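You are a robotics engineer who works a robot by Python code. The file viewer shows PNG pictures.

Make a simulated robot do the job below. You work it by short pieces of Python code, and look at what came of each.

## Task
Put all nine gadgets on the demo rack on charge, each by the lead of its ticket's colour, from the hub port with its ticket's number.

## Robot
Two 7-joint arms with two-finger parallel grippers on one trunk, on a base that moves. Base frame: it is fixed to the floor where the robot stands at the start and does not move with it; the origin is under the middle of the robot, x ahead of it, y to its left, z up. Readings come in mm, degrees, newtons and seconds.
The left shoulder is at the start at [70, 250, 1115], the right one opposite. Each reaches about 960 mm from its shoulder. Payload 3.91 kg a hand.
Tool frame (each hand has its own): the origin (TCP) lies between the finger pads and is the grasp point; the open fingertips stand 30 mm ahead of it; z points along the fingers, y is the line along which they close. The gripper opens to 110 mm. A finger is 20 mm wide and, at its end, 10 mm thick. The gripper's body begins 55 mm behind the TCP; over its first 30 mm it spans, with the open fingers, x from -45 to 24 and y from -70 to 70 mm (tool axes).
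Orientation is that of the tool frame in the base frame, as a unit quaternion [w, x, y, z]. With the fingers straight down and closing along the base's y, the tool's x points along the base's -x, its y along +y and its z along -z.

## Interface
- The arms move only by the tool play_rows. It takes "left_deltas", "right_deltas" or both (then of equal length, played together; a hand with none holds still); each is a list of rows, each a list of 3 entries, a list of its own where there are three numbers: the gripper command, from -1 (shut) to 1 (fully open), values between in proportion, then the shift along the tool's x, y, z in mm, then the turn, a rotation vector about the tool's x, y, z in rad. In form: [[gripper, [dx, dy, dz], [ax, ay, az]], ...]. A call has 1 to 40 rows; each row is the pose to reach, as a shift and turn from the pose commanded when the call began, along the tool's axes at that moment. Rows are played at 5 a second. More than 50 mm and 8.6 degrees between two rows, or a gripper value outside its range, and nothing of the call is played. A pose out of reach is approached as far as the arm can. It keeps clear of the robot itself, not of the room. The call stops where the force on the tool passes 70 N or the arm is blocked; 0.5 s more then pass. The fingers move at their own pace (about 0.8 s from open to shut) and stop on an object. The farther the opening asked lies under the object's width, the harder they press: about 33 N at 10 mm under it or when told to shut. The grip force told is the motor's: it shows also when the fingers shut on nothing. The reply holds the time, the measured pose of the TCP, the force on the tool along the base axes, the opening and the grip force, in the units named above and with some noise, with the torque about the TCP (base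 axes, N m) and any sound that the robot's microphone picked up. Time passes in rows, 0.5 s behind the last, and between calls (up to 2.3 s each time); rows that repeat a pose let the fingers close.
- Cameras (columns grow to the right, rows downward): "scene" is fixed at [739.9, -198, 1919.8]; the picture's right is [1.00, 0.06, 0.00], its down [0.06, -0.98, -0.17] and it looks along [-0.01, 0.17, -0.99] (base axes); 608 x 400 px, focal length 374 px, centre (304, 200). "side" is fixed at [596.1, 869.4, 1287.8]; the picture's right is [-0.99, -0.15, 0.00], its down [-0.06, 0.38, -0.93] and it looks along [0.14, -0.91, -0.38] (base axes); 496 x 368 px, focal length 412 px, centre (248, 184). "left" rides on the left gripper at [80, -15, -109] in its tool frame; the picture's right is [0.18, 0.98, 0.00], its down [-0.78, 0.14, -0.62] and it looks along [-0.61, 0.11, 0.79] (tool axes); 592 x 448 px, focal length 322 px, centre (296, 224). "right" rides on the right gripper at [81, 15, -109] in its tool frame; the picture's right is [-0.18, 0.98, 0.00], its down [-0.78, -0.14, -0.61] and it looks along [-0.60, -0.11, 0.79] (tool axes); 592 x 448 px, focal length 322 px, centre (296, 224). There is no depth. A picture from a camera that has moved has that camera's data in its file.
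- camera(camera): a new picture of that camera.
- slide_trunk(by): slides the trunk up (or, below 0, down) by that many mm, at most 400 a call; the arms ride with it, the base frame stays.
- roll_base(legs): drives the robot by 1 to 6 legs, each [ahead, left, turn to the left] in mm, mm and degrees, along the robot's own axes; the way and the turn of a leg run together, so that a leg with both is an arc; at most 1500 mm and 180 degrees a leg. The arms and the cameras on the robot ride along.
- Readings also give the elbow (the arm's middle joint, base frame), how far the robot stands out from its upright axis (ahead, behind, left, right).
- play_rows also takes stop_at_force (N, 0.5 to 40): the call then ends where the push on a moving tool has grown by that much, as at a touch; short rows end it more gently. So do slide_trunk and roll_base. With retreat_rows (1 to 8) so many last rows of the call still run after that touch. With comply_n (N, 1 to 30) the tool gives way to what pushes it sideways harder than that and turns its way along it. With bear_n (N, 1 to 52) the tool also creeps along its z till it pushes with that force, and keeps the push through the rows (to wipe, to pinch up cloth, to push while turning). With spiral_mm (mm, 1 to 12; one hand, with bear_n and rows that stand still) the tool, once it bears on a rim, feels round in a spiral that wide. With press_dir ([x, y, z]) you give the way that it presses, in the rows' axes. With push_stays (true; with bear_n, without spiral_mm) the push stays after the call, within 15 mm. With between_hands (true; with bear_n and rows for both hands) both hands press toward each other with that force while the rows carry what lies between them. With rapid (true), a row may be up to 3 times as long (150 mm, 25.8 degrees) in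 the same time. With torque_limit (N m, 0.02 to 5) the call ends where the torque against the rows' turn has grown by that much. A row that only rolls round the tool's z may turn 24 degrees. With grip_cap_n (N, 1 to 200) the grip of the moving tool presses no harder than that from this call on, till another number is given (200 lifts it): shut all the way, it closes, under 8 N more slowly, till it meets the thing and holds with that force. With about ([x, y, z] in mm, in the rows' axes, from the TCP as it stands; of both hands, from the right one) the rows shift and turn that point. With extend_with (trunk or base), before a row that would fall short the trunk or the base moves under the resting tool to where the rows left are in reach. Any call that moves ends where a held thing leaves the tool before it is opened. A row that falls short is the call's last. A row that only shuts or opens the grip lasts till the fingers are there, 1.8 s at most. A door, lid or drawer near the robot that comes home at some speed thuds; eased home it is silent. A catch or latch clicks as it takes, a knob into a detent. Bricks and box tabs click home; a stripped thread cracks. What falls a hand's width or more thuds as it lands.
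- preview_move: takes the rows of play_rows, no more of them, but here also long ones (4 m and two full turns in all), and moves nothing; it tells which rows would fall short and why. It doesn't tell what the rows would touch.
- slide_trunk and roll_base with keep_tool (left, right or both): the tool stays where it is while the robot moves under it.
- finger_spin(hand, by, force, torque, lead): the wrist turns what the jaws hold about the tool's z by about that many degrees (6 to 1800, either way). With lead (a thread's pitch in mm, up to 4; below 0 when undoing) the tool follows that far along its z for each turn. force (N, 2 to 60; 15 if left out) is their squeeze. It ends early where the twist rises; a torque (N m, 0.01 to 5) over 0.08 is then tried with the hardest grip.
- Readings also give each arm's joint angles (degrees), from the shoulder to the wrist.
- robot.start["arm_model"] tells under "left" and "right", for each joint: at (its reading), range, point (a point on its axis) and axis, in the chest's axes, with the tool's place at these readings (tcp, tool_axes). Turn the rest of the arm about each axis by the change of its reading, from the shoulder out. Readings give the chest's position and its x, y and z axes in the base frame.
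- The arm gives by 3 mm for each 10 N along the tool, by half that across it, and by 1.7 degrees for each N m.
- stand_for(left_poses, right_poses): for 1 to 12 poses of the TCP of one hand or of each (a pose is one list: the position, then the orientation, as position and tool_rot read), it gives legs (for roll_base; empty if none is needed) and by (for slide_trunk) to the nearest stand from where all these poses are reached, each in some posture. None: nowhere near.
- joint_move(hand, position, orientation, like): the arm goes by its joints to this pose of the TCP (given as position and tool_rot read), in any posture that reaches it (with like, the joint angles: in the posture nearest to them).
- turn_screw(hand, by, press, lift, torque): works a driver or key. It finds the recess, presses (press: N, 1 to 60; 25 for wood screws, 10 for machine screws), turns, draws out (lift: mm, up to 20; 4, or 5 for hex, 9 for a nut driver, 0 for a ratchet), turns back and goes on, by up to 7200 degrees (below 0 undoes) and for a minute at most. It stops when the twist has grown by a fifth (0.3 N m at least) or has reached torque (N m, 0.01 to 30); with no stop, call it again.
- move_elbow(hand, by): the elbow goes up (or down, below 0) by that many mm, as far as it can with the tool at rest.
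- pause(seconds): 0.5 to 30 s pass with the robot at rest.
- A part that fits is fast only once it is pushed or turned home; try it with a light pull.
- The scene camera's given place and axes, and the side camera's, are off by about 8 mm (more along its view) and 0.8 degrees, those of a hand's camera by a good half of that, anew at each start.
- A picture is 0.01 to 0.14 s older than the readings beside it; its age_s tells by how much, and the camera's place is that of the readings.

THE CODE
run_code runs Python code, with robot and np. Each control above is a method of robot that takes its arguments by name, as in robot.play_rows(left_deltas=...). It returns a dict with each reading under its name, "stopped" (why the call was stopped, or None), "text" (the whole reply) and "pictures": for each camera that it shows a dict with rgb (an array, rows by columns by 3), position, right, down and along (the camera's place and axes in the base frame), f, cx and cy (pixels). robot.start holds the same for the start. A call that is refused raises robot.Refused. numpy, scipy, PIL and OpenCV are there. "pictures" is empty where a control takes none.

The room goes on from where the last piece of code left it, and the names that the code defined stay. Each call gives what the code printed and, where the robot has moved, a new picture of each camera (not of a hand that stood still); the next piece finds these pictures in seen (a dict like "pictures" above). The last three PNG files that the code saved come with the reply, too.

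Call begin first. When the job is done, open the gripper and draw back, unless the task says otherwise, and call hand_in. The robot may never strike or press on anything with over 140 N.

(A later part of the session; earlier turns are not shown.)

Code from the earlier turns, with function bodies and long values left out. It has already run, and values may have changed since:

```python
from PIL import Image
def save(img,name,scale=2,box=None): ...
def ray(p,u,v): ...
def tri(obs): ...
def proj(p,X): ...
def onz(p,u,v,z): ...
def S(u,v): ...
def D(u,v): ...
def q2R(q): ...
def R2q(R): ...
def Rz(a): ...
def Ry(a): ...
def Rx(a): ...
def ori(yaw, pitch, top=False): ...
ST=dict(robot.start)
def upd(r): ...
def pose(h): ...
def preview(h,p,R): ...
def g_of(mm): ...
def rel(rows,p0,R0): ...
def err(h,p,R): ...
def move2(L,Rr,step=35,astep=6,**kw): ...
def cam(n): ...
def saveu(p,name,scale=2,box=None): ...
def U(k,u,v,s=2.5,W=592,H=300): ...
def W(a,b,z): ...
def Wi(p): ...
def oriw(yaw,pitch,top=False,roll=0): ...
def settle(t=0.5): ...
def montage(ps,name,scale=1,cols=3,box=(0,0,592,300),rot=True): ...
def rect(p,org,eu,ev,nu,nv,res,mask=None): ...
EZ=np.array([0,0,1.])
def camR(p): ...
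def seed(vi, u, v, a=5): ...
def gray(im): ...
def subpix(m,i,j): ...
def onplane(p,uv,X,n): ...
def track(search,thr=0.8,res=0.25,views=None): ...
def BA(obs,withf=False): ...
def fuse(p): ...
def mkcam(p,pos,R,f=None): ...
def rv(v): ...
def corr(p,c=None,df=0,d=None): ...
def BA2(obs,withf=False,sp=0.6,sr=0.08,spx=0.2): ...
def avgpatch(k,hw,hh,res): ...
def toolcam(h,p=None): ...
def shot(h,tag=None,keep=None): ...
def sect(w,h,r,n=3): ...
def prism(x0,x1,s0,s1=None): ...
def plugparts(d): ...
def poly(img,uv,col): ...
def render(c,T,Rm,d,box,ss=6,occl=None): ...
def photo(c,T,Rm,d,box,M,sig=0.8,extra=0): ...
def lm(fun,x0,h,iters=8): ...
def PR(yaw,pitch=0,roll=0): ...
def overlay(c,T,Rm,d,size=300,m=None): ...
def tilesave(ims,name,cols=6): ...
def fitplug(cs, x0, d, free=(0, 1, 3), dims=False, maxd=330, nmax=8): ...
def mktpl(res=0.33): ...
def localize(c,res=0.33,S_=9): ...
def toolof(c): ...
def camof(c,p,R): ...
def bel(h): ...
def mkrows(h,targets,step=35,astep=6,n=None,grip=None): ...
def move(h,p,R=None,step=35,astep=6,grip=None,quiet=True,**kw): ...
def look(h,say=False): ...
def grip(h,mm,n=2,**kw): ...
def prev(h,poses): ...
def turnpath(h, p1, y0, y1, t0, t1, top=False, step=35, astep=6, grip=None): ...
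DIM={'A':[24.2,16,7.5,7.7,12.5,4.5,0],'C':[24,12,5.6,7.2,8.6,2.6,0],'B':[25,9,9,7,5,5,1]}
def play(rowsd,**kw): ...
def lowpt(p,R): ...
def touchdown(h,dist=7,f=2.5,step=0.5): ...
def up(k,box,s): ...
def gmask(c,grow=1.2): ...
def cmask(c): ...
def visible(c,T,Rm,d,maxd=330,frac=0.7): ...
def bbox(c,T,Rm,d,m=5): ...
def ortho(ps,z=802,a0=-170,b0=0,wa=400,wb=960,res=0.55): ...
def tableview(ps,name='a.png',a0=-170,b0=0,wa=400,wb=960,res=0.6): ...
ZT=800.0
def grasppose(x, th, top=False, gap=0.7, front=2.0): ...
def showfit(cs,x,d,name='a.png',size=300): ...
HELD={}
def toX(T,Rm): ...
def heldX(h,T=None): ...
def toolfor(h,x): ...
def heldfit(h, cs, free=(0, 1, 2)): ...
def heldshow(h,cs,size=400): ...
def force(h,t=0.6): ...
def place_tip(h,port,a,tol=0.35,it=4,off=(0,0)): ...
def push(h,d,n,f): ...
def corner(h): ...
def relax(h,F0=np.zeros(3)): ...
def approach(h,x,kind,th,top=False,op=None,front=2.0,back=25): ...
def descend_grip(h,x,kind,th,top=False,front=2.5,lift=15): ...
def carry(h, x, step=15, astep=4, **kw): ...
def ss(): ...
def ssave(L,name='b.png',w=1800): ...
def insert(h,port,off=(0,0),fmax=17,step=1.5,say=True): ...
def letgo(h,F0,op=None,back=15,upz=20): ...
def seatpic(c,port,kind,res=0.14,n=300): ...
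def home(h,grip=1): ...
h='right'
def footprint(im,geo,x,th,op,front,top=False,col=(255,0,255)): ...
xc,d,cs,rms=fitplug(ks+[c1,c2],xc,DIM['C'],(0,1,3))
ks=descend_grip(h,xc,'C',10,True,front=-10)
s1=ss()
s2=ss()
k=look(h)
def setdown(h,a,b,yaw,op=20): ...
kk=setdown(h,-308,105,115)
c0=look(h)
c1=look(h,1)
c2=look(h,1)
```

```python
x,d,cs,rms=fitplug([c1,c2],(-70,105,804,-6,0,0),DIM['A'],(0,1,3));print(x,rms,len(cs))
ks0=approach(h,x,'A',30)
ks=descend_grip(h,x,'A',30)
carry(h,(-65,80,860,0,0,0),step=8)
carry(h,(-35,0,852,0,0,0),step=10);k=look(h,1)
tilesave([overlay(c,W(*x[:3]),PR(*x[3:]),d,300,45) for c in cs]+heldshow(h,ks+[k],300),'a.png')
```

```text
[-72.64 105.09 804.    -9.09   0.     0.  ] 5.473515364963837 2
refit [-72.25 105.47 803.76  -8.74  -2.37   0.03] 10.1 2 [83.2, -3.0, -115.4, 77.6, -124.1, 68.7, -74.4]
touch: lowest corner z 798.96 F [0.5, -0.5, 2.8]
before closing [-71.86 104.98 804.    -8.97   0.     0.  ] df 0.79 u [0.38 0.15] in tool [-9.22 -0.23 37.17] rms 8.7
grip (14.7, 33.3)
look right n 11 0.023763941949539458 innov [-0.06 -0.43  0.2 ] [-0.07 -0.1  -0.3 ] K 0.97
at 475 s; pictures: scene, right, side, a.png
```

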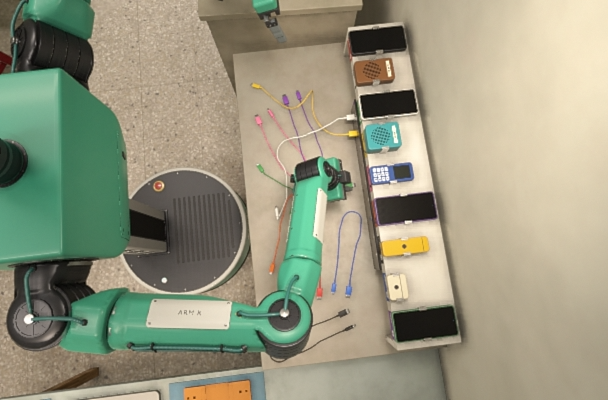

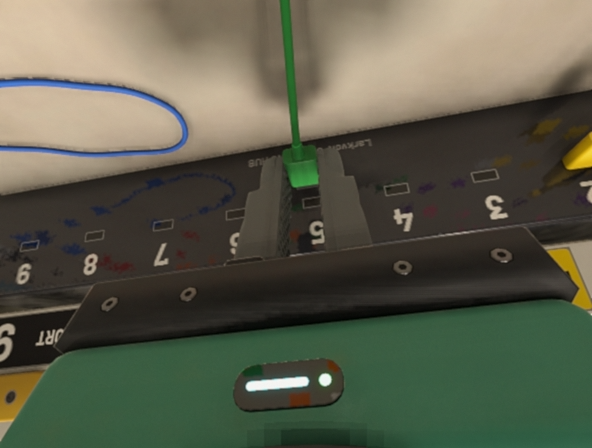

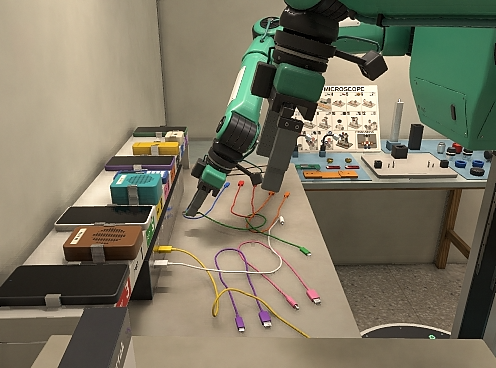

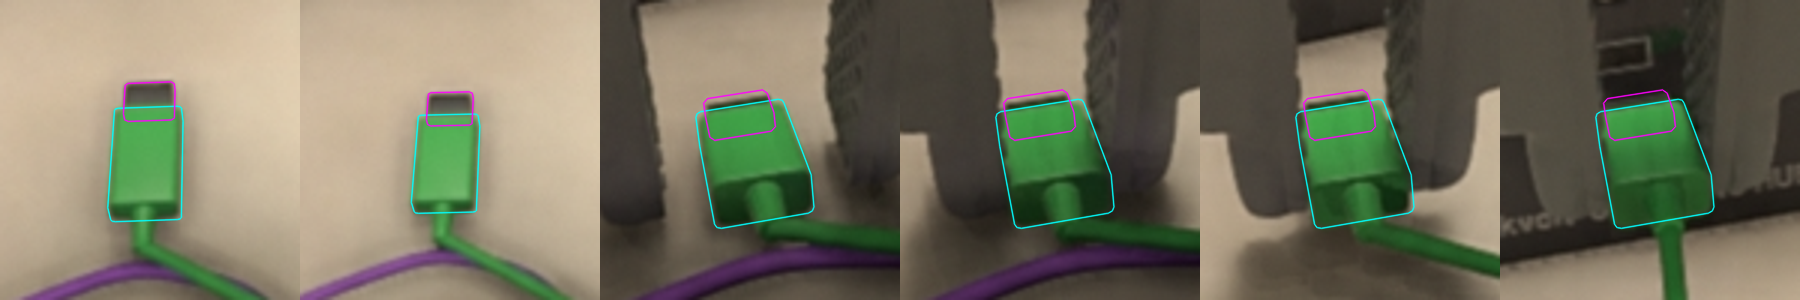

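```python
ok,F0,c=insert(h,'hp5')
if ok:
    k5,k6=letgo(h,F0);move(h,W(-75,0,960),oriw(0,0),grip=1);k9=look(h)
    tilesave(heldshow(h,[c],300)+[seatpic(k9,'hp5','A')],'b.png')
    cs=[k9]
    for a,b in((-200,-40),(-270,-220),(-170,-290)):
        move(h,W(a,b,980),oriw(0,0));cs.append(look(h))
    tableview(cs,'a.png',-185,-170,370,640,0.45)
```

```text
at [-11.06   0.28  -0.38  -0.27   0.27   0.15] n 8
SOUND heard snap
a -10.0 (0.2 -0.5) F 1 1 -1 n9 | a -8.6 (0.1 -0.3) F -1 -0 1 n9 | a -7.6 (-0.9 -0.3) F -3 0 1 n9 | a -6.3 (-0.4 -0.2) F -2 -0 -1 n8 | a -6.1 (-0.4 -0.2) F -6 -0 1 n8 | a -4.9 (-0.3 -0.2) F -8 -0 1 n8 | a -4.4 (-0.3 -0.2) F -11 1 0 n8 | a -3.9 (-0.3 -0.2) F -12 0 0 n9 | a -3.4 (-0.2 -0.2) F -14 1 0 n8 | a -0.5 (-0.3 -0.2) F -9 1 -0 n8 snap | a 0.6 (-0.2 -0.2) F -12 -2 0 n9 | a 0.7 (-0.3 -0.2) F -14 1 0 n9 | a 0.7 (-0.3 -0.2) F -17 -1 1 n9 | a 0.8 (-0.3 -0.2) F -21 -0 1 n7
IN snap True corner -2.0
relaxed [-0.03  3.26 -2.9 ] [  0.7   -0.34 849.35  -0.01   0.06   0.21]
picture: b = 150 - 0.45*col, a = 0 - 0.45*row
at 525 s; pictures: scene, right, side, b.png, a.png
```

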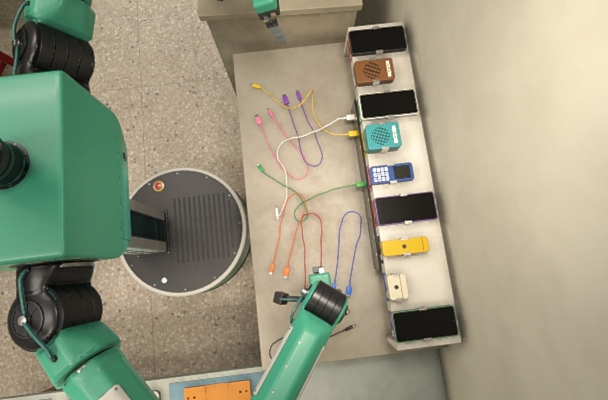

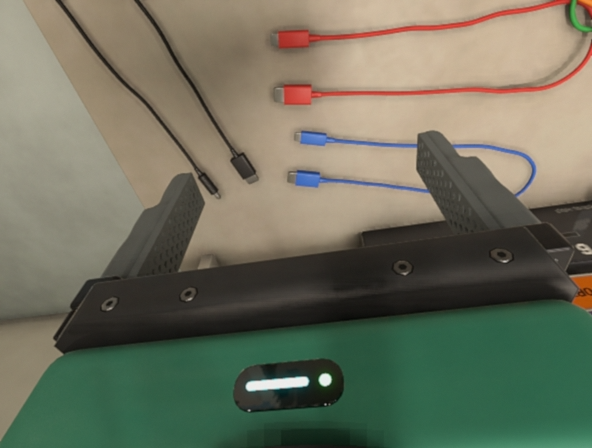

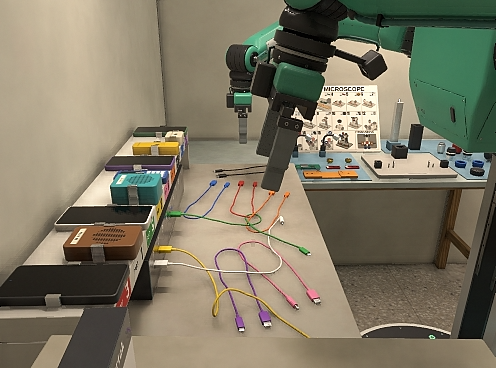

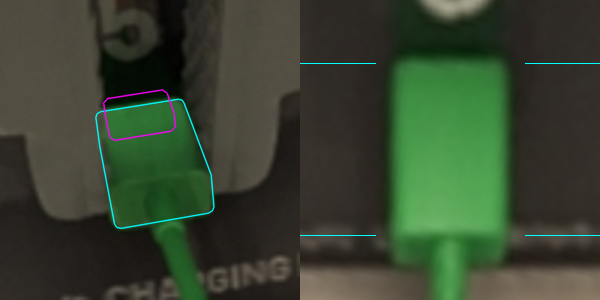

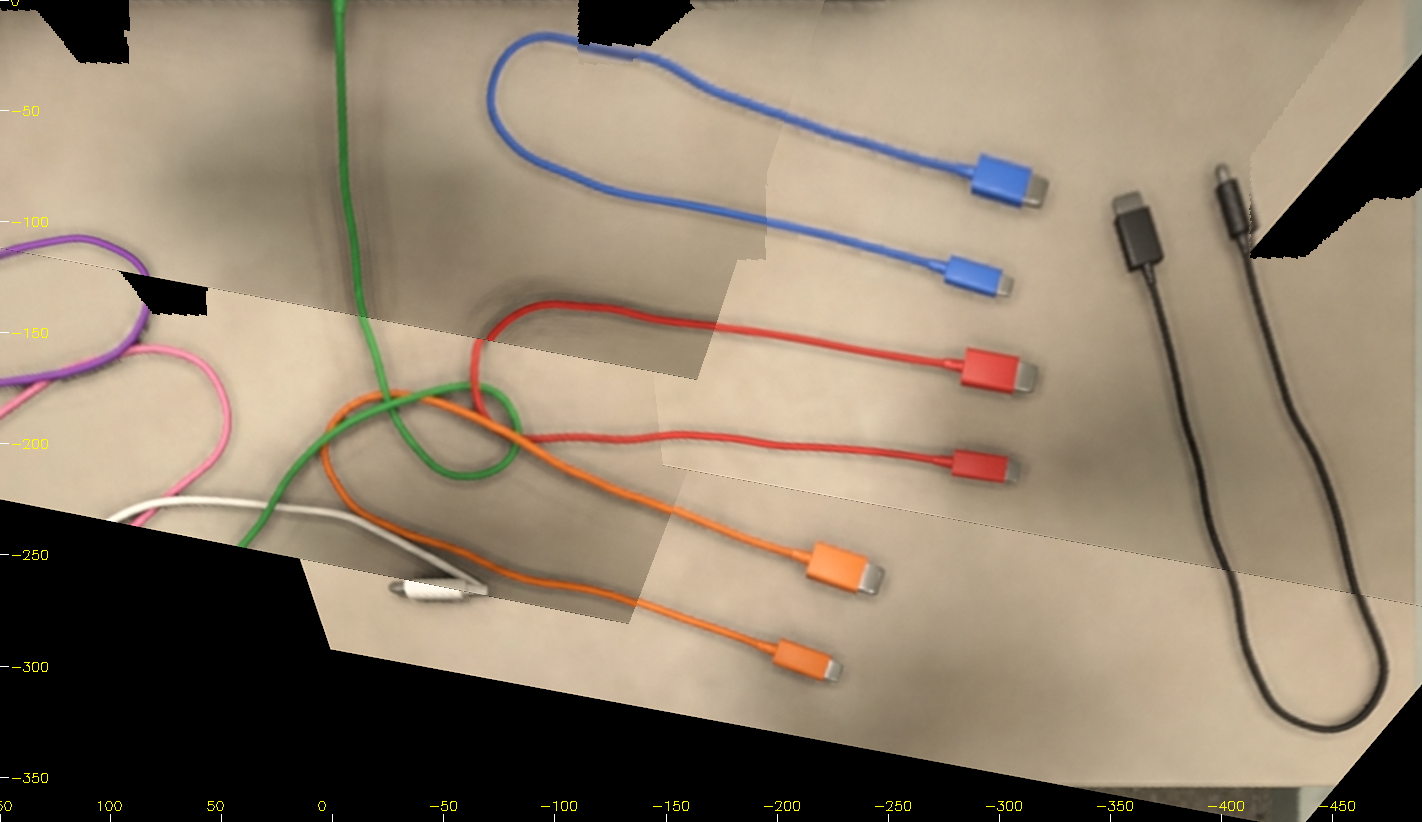

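```python
move(h,W(-300,-230,960),oriw(0,0));c1=look(h)
x,d,cs2,rms=fitplug(cs+[c1],(-259,-238,804,-105,0,0),DIM['A'],(0,1,3));print(x,rms,len(cs2))
p,R=grasppose(x,30);print(prev(h,[(W(-240,-200,980),oriw(-50,10)),(p+EZ*100,R),(p,R)]))
play({h:turnpath(h,W(-245,-210,960),0,x[3],0,5,grip=g_of(60))});c2=look(h)
x,d,cs2,rms=fitplug(cs+[c1,c2],x,DIM['A'],(0,1,3));print(x,rms,len(cs2))
ks0=approach(h,x,'A',30)
showfit(cs2+ks0,x,d)
```

```text
[-260.41 -237.39  804.   -108.69    0.      0.  ] 5.755611712650559 2
every row is in reach
[-260.31 -237.32  804.   -108.58    0.      0.  ] 5.332107932613975 3
refit [-261.03 -238.03  804.3  -108.15    0.93    1.16] 6.1 2 [87.8, 30.2, -121.3, 106.4, -98.0, 89.5, 7.8]
at 535 s; pictures: scene, right, side, a.png
```

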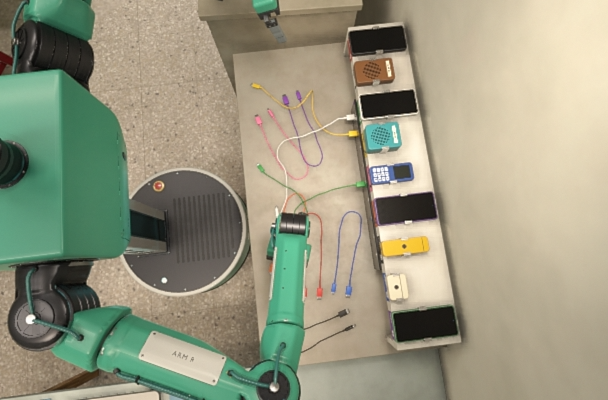

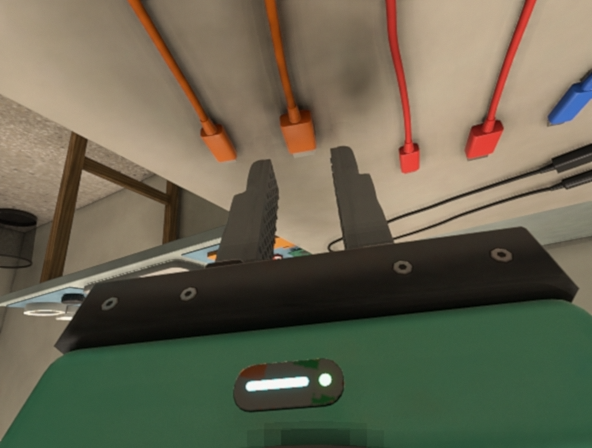

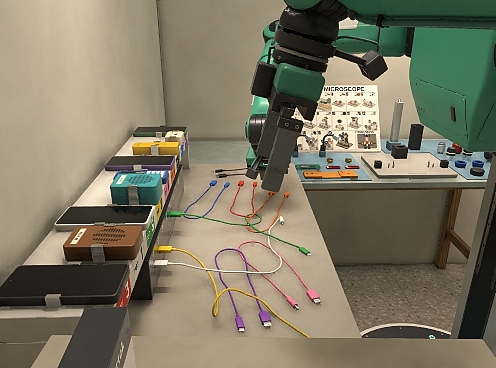

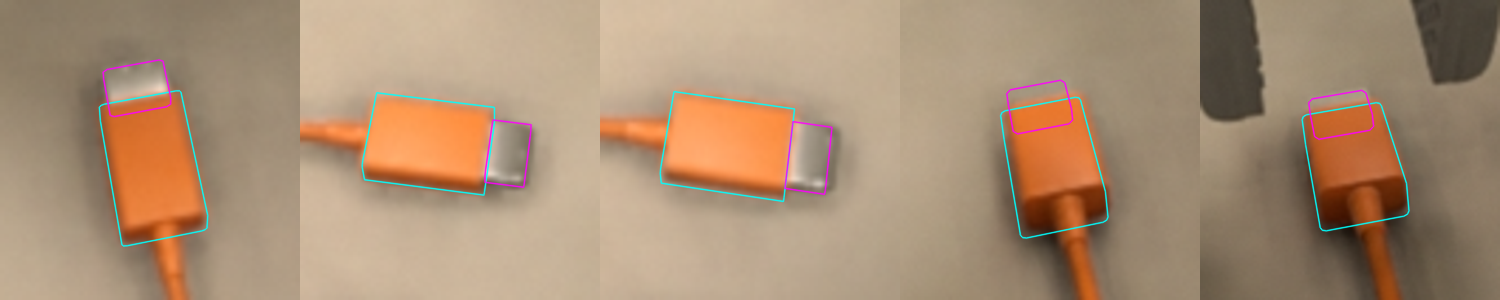

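```python
ks=descend_grip(h,x,'A',30)
carry(h,(-215,-150,930,-60,0,0),step=12,astep=5)
carry(h,(-110,-20,950,0,0,0),step=12,astep=5);s1=ss()
carry(h,(-65,52,890,0,0,0),step=10)
carry(h,(-35,52,852,0,0,0),step=10);k=look(h,1)
tilesave(heldshow(h,ks+[k],300),'a.png')
```

```text
STOPPED: stopped in row 10 (right hand): the force on the tool changed by as much as was asked; the commanded pose now lies on the row's line, as far along as the tool got
touch: lowest corner z 800.57 F [0.2, -0.1, -0.5]
before closing [-260.59 -238.55  804.   -108.4     0.      0.  ] df 1.26 u [0.61 0.24] in tool [-8.96  0.51 36.88] rms 5.5
grip (15.0, 33.0)
look right n 10 0.03127219951122129 innov [ 1.53 -0.   -1.63] [-0.12  0.25 -0.05] K 1.00
at 557 s; pictures: scene, right, side, a.png
```

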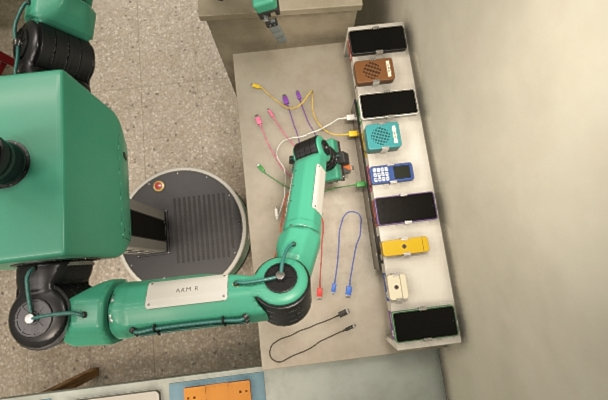

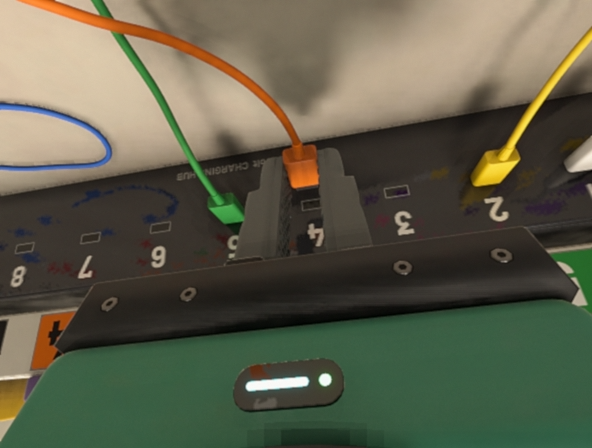

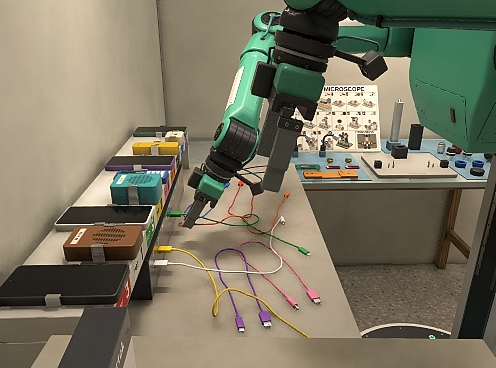

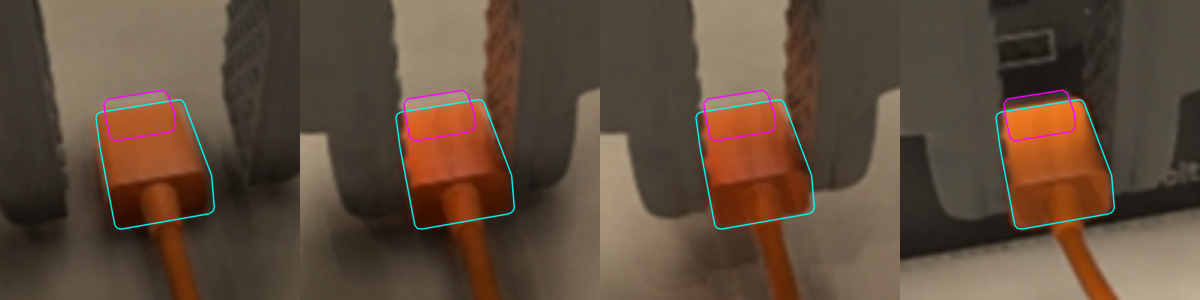

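```python
ok,F0,c=insert(h,'hp4')
if ok:
    k5,k6=letgo(h,F0);move(h,W(-75,40,965),oriw(0,0),grip=1);k9=look(h)
    tl=heldshow(h,[c],300)+[seatpic(k9,'hp4','A')]
    move(h,W(-200,-40,980),oriw(0,0));c0=look(h)
    move(h,W(-210,-290,960),oriw(0,0));c1=look(h)
    x,d,cs2,rms=fitplug([c1],(-168,-308,804,-97,0,0),DIM['A'],(0,1,3));print(x,rms,len(cs2))
    play({h:turnpath(h,W(-160,-280,950),0,x[3],0,5,grip=g_of(60))});c2=look(h)
    x,d,cs2,rms=fitplug([c1,c2],x,DIM['A'],(0,1,3));print(x,rms,len(cs2))
    ks0=approach(h,x,'A',30)
    tilesave(tl+[overlay(c,W(*x[:3]),PR(*x[3:]),d,300,45) for c in cs2+ks0],'b.png')
    tableview([k9,c0,c1],'a.png',-185,-100,370,560,0.55)
```

```text
at [-11.45  -0.08   0.07  -0.11   0.17   0.22] n 8
SOUND heard snap
a -10.2 (-0.3 0.2) F -1 0 -0 n8 | a -8.9 (0.8 0.1) F -2 -0 2 n8 | a -7.9 (0.9 0.0) F -3 0 4 n8 | a -7.6 (0.8 0.0) F -3 -0 3 n8 | a -7.0 (0.7 0.1) F -5 -1 2 n8 | a -5.8 (0.5 0.1) F -8 -4 4 n8 | a -5.1 (0.4 0.1) F -11 -2 4 n8 | a -4.8 (0.4 0.1) F -12 -2 2 n8 | a -2.4 (0.4 0.1) F -11 -3 2 n8 | a -1.1 (0.4 0.1) F -11 -2 3 n8 snap | a -0.2 (0.4 0.1) F -12 -3 2 n8 | a -0.1 (0.4 0.1) F -13 -4 2 n8 | a -0.1 (0.4 0.1) F -19 -4 3 n8
IN snap True corner -2.4
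relaxed [-0.68 -0.39  0.7 ] [ -0.04  52.37 849.56  -0.05   0.13   0.17]
[-170.15 -307.2   804.   -100.57    0.      0.  ] 4.795057951982569 1
[-169.68 -307.07  804.   -100.35    0.      0.  ] 4.723106045063786 2
refit [-169.77 -308.48  803.48  -99.73    1.64    1.84] 6.2 2 [92.0, 33.1, -125.9, 95.6, -100.3, 84.3, -13.4]
picture: b = 180 - 0.55*col, a = 0 - 0.55*row
at 609 s; pictures: scene, right, side, b.png, a.png
```

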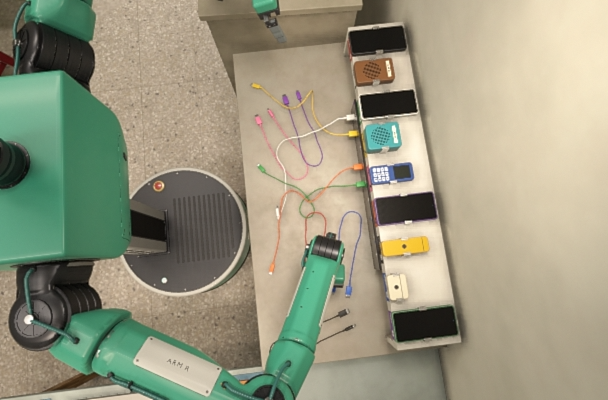

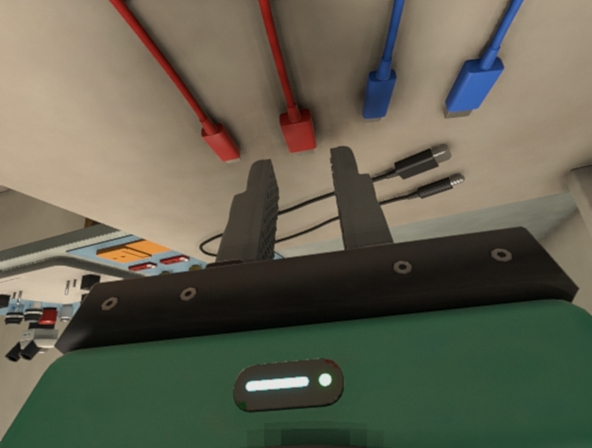

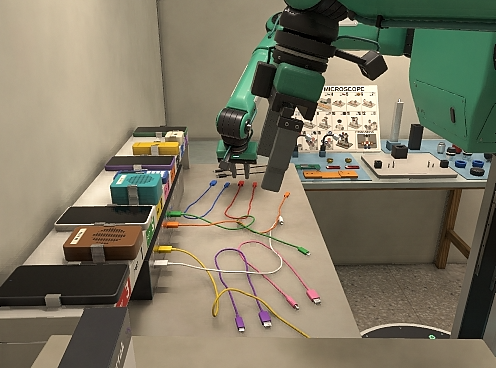

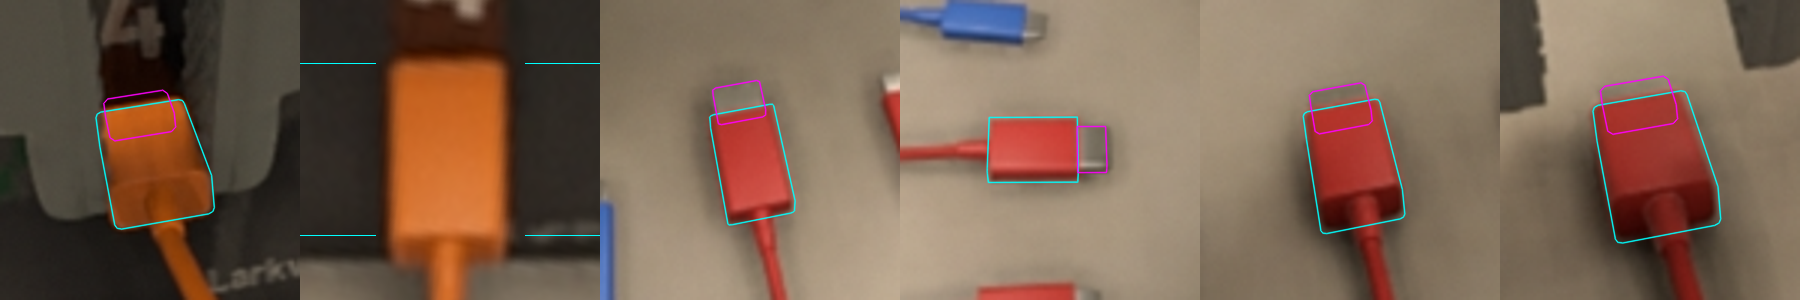

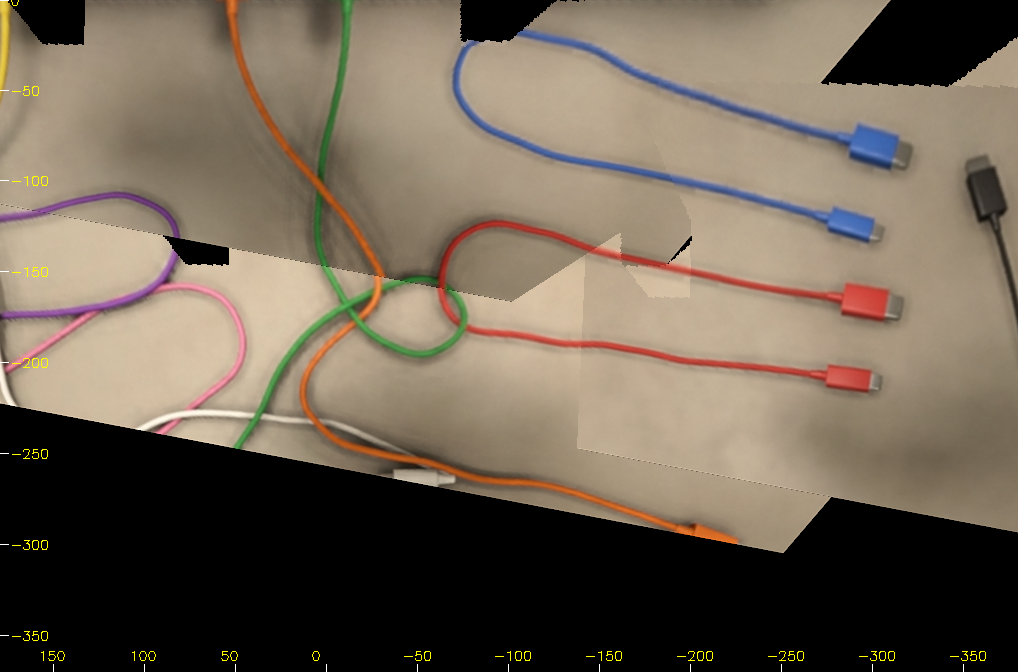

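```python
ks=descend_grip(h,x,'A',30)
carry(h,(-160,-200,940,-55,0,0),step=12,astep=5)
carry(h,(-110,-30,970,0,0,0),step=12,astep=5)
carry(h,(-70,104,900,0,0,0),step=10)
carry(h,(-35,104,852,0,0,0),step=10);k=look(h,1)
tilesave(heldshow(h,ks+[k],300),'a.png')
```

```text
STOPPED: stopped in row 11 (right hand): the force on the tool changed by as much as was asked; the commanded pose now lies on the row's line, as far along as the tool got
touch: lowest corner z 799.15 F [-0.1, 0.9, 0.4]
before closing [-169.38 -307.61  804.   -100.54    0.      0.  ] df 0.47 u [0.23 0.09] in tool [-9.18 -0.09 36.69] rms 5.9
grip (14.8, 33.1)
look right n 8 0.02511130738787415 innov [1.65 0.69 1.59] [ 0.08  0.34 -0.32] K 1.00
at 631 s; pictures: scene, right, side, a.png
```

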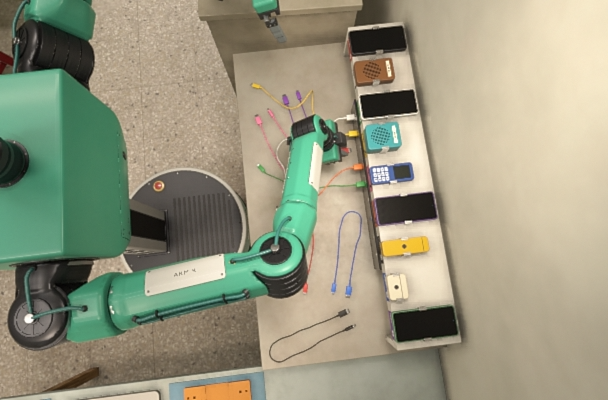

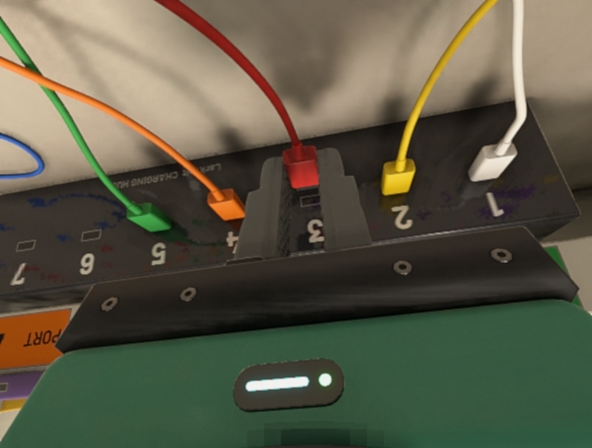

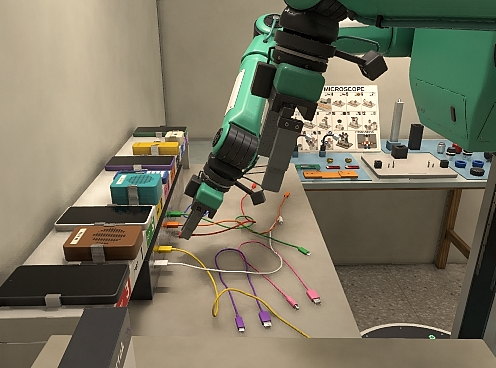

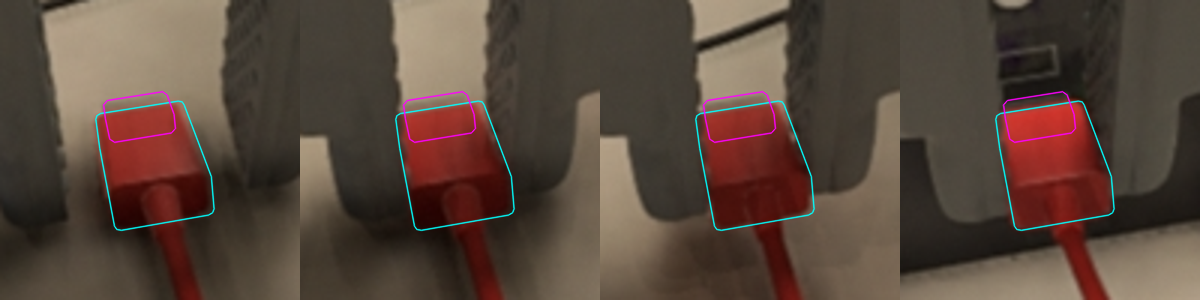

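```python
def survey(h,pts,z=990):
    cs=[]
    for a,b in pts: move(h,W(a,b,z),oriw(0,0),grip=1);cs.append(look(h))
    return cs
ok,F0,c=insert(h,'hp3')
if ok:
    k5,k6=letgo(h,F0);move(h,W(-75,90,965),oriw(0,0),grip=1);k9=look(h)
    tilesave(heldshow(h,[c],300)+[seatpic(k9,'hp3','A')],'b.png')
    cs=survey(h,[(-160,0),(-270,0),(-270,-250),(-130,-300)]);home(h)
    cs+=survey('left',[(-130,280),(-270,280)],1010);home('left')
    tableview(cs,'a.png',-185,0,370,960,0.55)
```

```text
at [-11.65   0.1    0.16   0.11   0.1    0.01] n 6
SOUND heard snap
a -9.5 (-0.1 0.6) F -1 0 0 n6 | a -8.6 (0.6 0.6) F -2 0 0 n6 | a -8.1 (0.5 0.6) F -3 1 1 n6 | a -7.5 (0.4 0.7) F -4 -0 -1 n6 | a -7.0 (0.4 0.7) F -6 -1 1 n6 | a -5.8 (0.2 0.7) F -9 -1 1 n6 | a -5.1 (0.2 0.7) F -10 -1 1 n6 | a -4.8 (0.2 0.7) F -12 -3 2 n6 | a -2.7 (0.2 0.7) F -11 -3 1 n6 | a -1.3 (0.2 0.7) F -11 -2 1 n6 snap | a -0.4 (0.2 0.7) F -11 -3 2 n6 | a -0.3 (0.2 0.7) F -14 -3 0 n6 | a -0.3 (0.2 0.7) F -19 -5 2 n6
IN snap True corner -2.9
relaxed [-1.38  3.09 -2.1 ] [ -0.4  104.29 850.24   0.25  -0.16   0.14]
picture: b = 480 - 0.55*col, a = 0 - 0.55*row
at 689 s; pictures: scene, right, left, side, b.png, a.png
```

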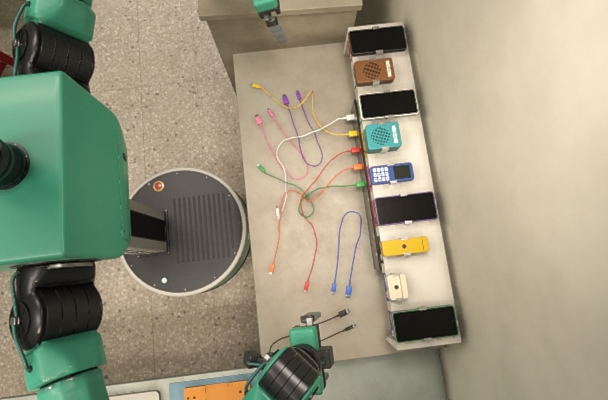

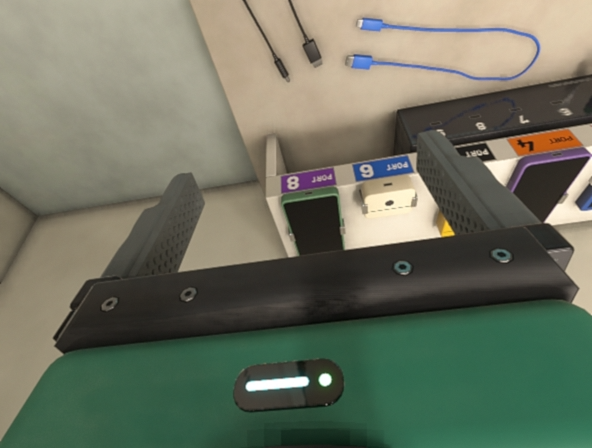

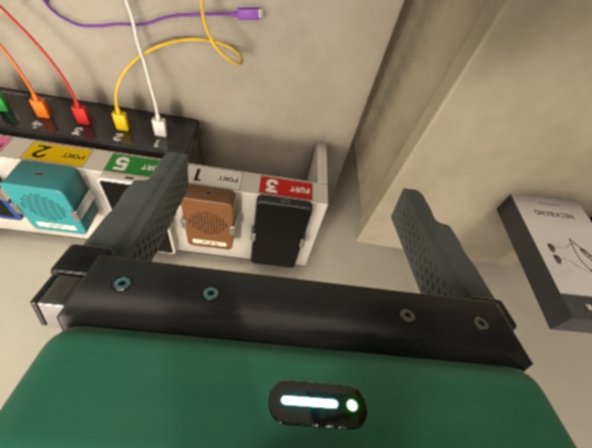

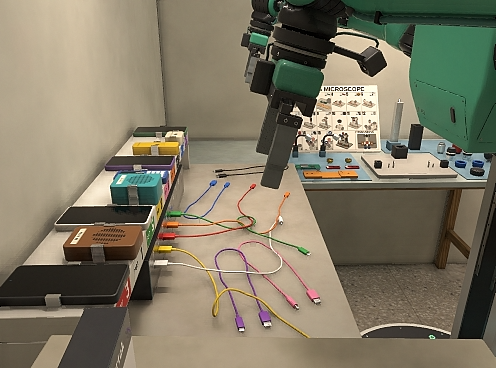

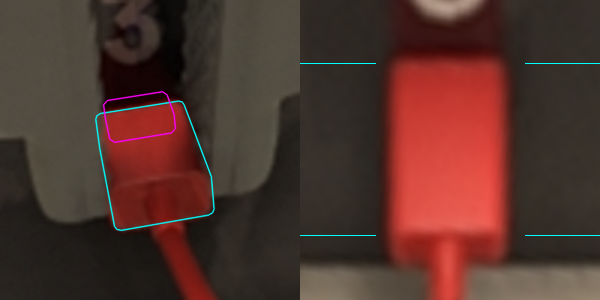

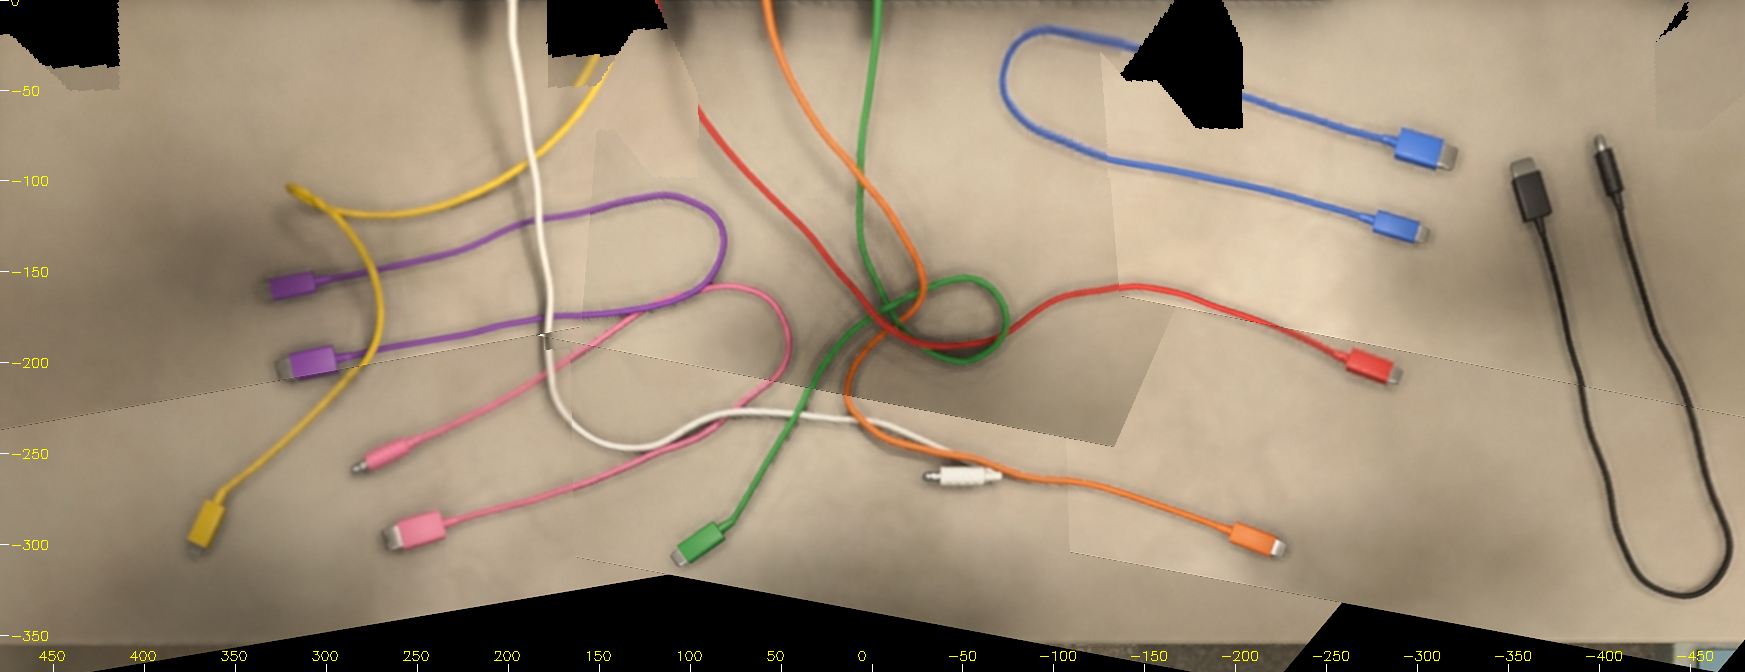

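```python
h='right'
move(h,W(-200,-60,1000),oriw(0,0));move(h,W(-215,-30,930),oriw(0,0));c0=look(h)
play({h:turnpath(h,W(-155,-50,930),0,-90,0,0,grip=g_of(14))});c1=look(h)
move(h,W(-155,-50,870));c2=look(h)
geo=(-170,-20,160,220,0.25);ims=[ortho([c],803,*geo) for c in(c0,c2)]
for im in ims: footprint(im,geo,(-153,-60,0,-90),0,14,0)
Image.fromarray(np.hstack(ims)).save('a.png')
```

```text
at 699 s; pictures: scene, right, side, a.png
```

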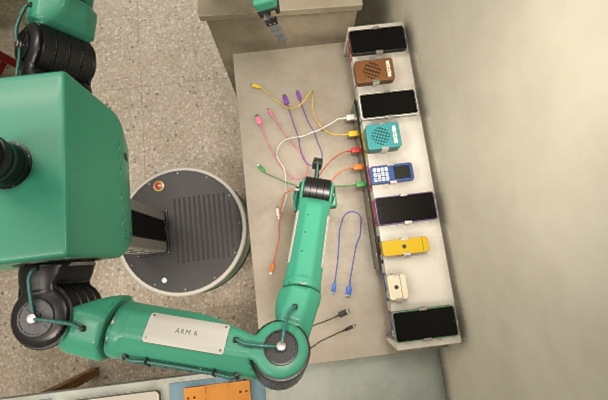

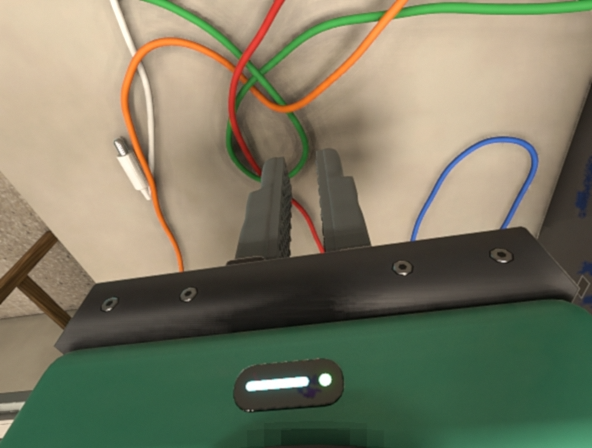

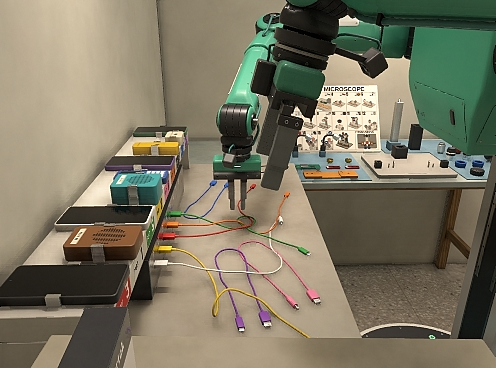

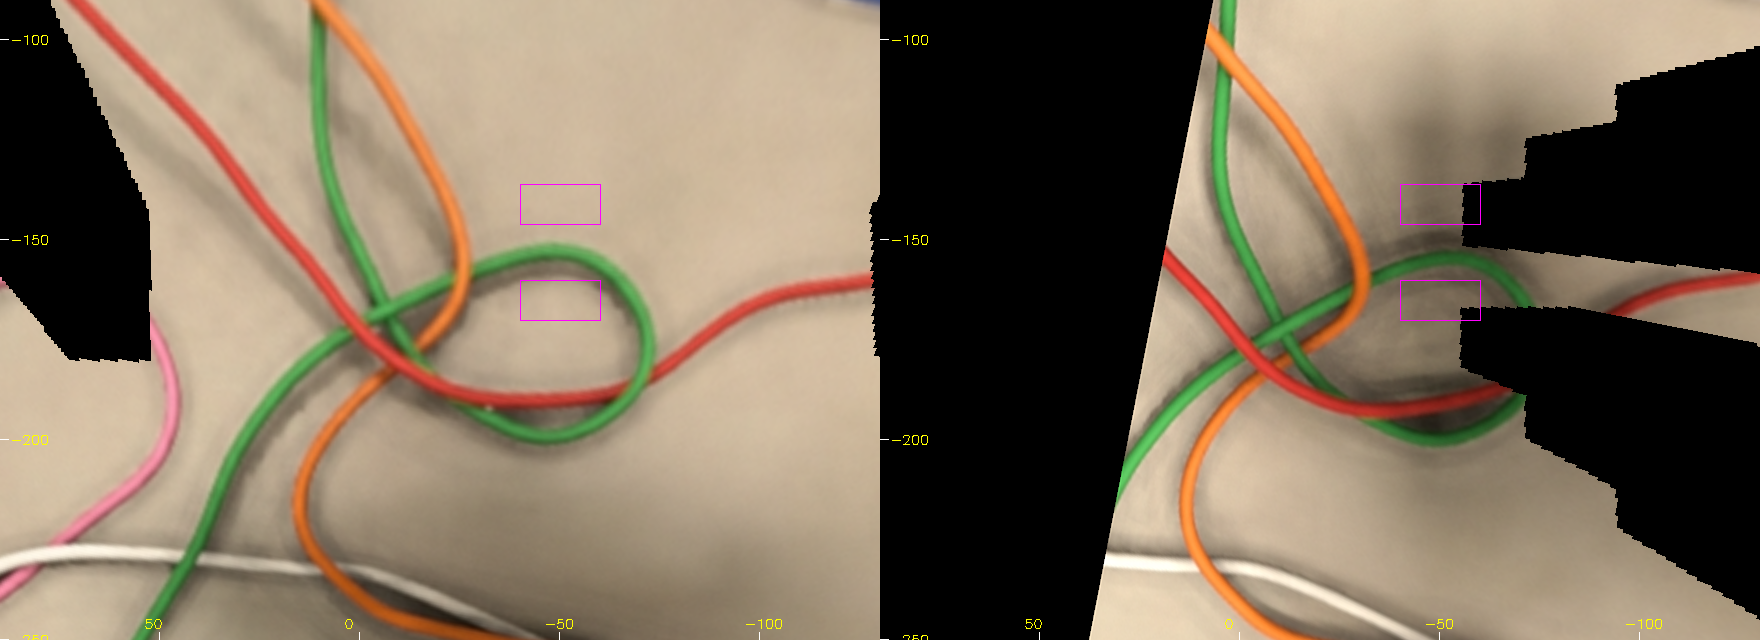

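```python
move(h,W(-155.5,-45,850),grip=g_of(16),step=10);look(h);move(h,W(-155.5,-45,833),step=5);look(h);touchdown(h,4,3,0.4)
p,R=bel(h);move(h,p+EZ*0.6);print(grip(h,0,3));k1=look(h)
move(h,W(-155,-50,845),step=4)
move(h,W(-135,-130,850),step=6,stop_at_force=6);s1=ss();k2=look(h)
move(h,W(-125,-200,855),step=6,stop_at_force=6);s2=ss();k3=look(h)
print(ST['right_opening'],ST['right_force']);ssave([s1,s2],w=1000);montage([k1,k2,k3],'a.png',rot=False)
```

```text
STOPPED: stopped in row 10 (right hand): the force on the tool changed by as much as was asked; the commanded pose now lies on the row's line, as far along as the tool got
touch: lowest corner z 800.78 F [0.0, 0.8, 0.1]
(2.1, 33.0)
2.1 [-0.3, 0.6, -0.6]
at 718 s; pictures: scene, right, side, b.png, a.png
```

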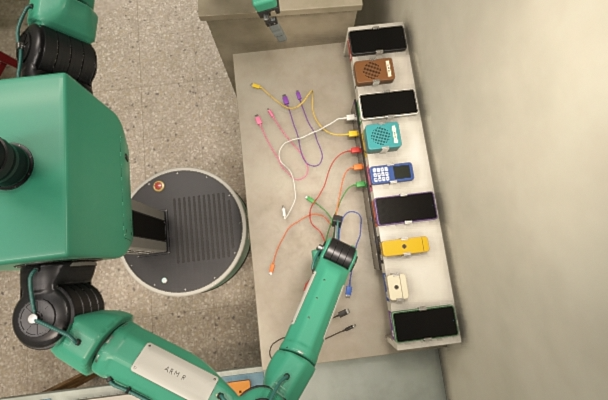

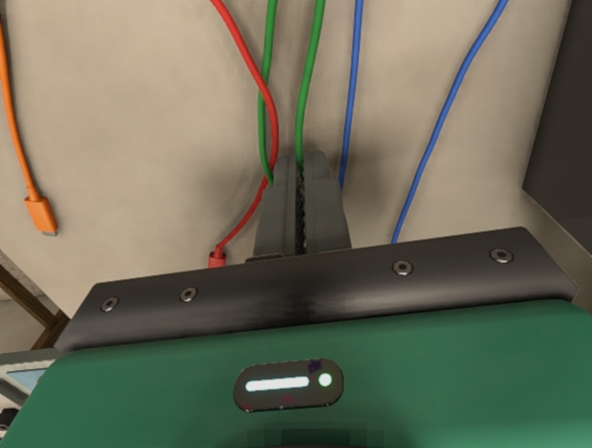

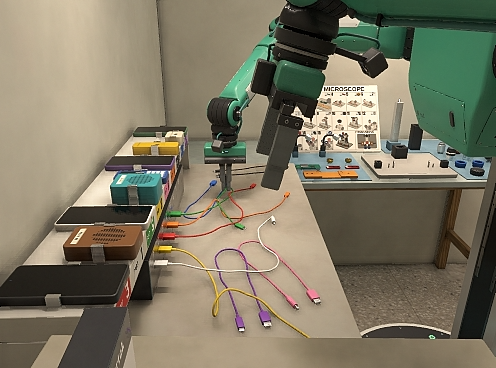

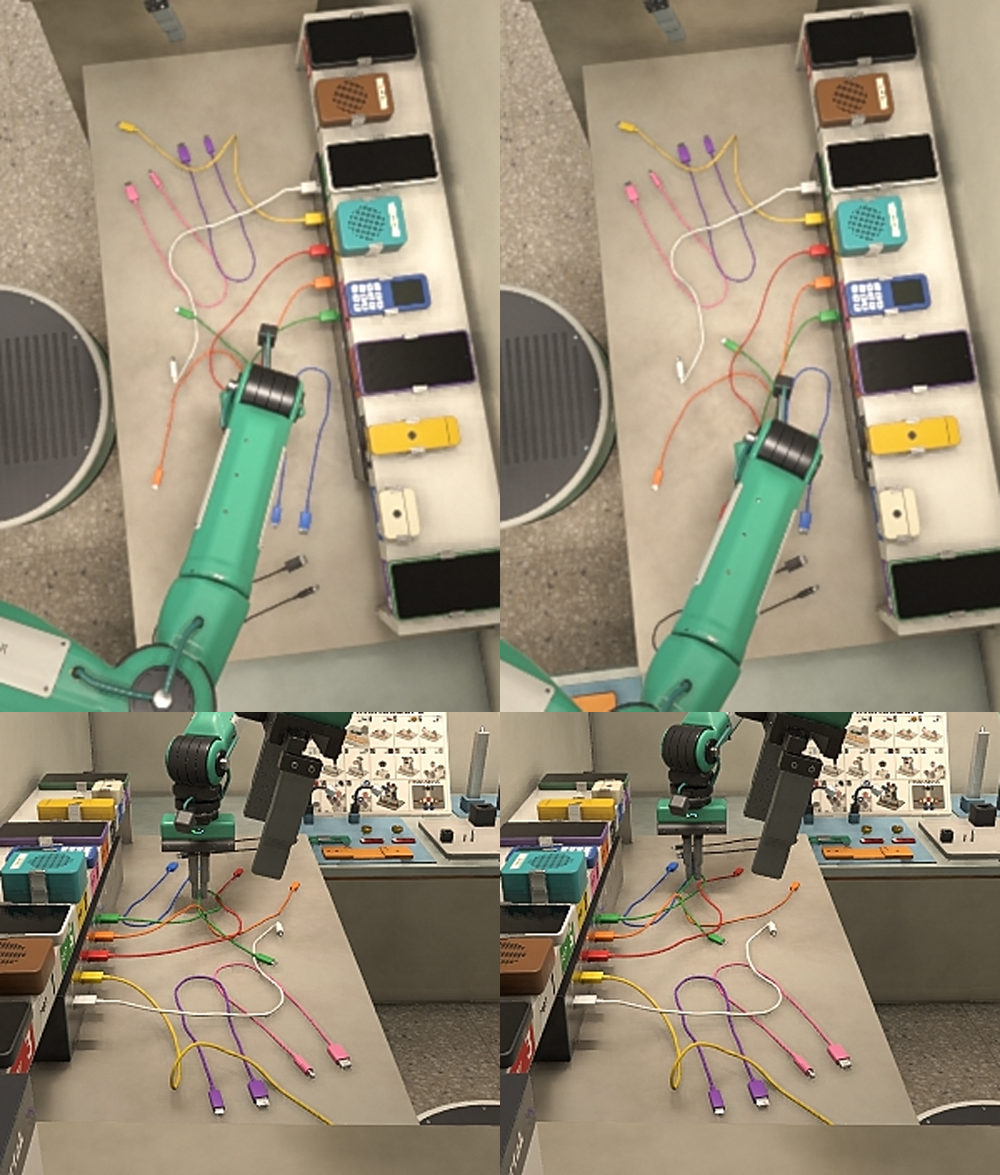

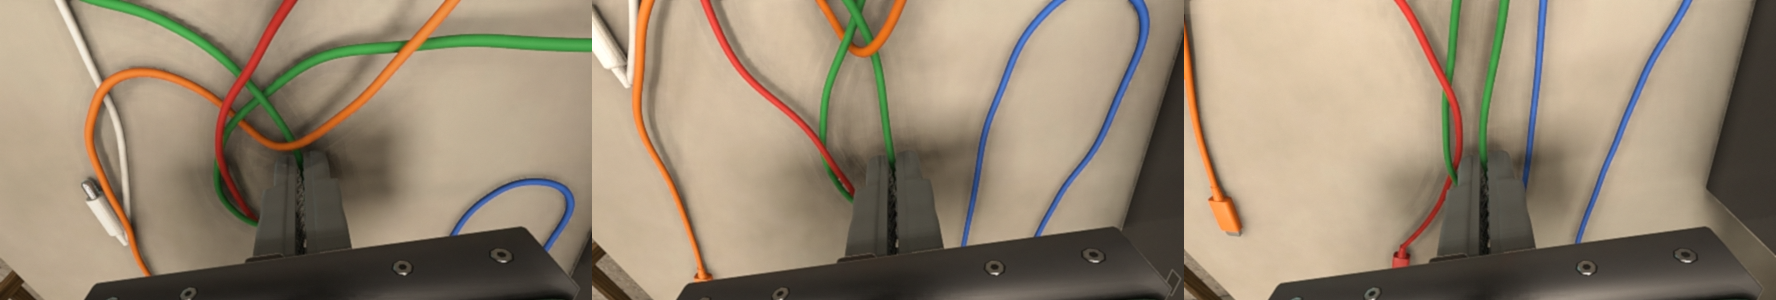

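```python
move(h,W(-125,-215,900),step=6,stop_at_force=5)
move(h,W(-130,-180,980),step=6,stop_at_force=5);s1=ss()
move(h,W(-130,-110,1050),step=6,stop_at_force=5);s2=ss()
move(h,W(-130,-70,1085),step=6,stop_at_force=5);s3=ss()
print(ST['right_opening'],ST['right_force'])
Image.fromarray(np.hstack([up(k[1],(150,90,300,280),3.8) for k in(s1,s2,s3)])).save('a.png')
```

```text
2.1 [0.4, 0.8, -0.5]
at 734 s; pictures: scene, right, side, a.png
```

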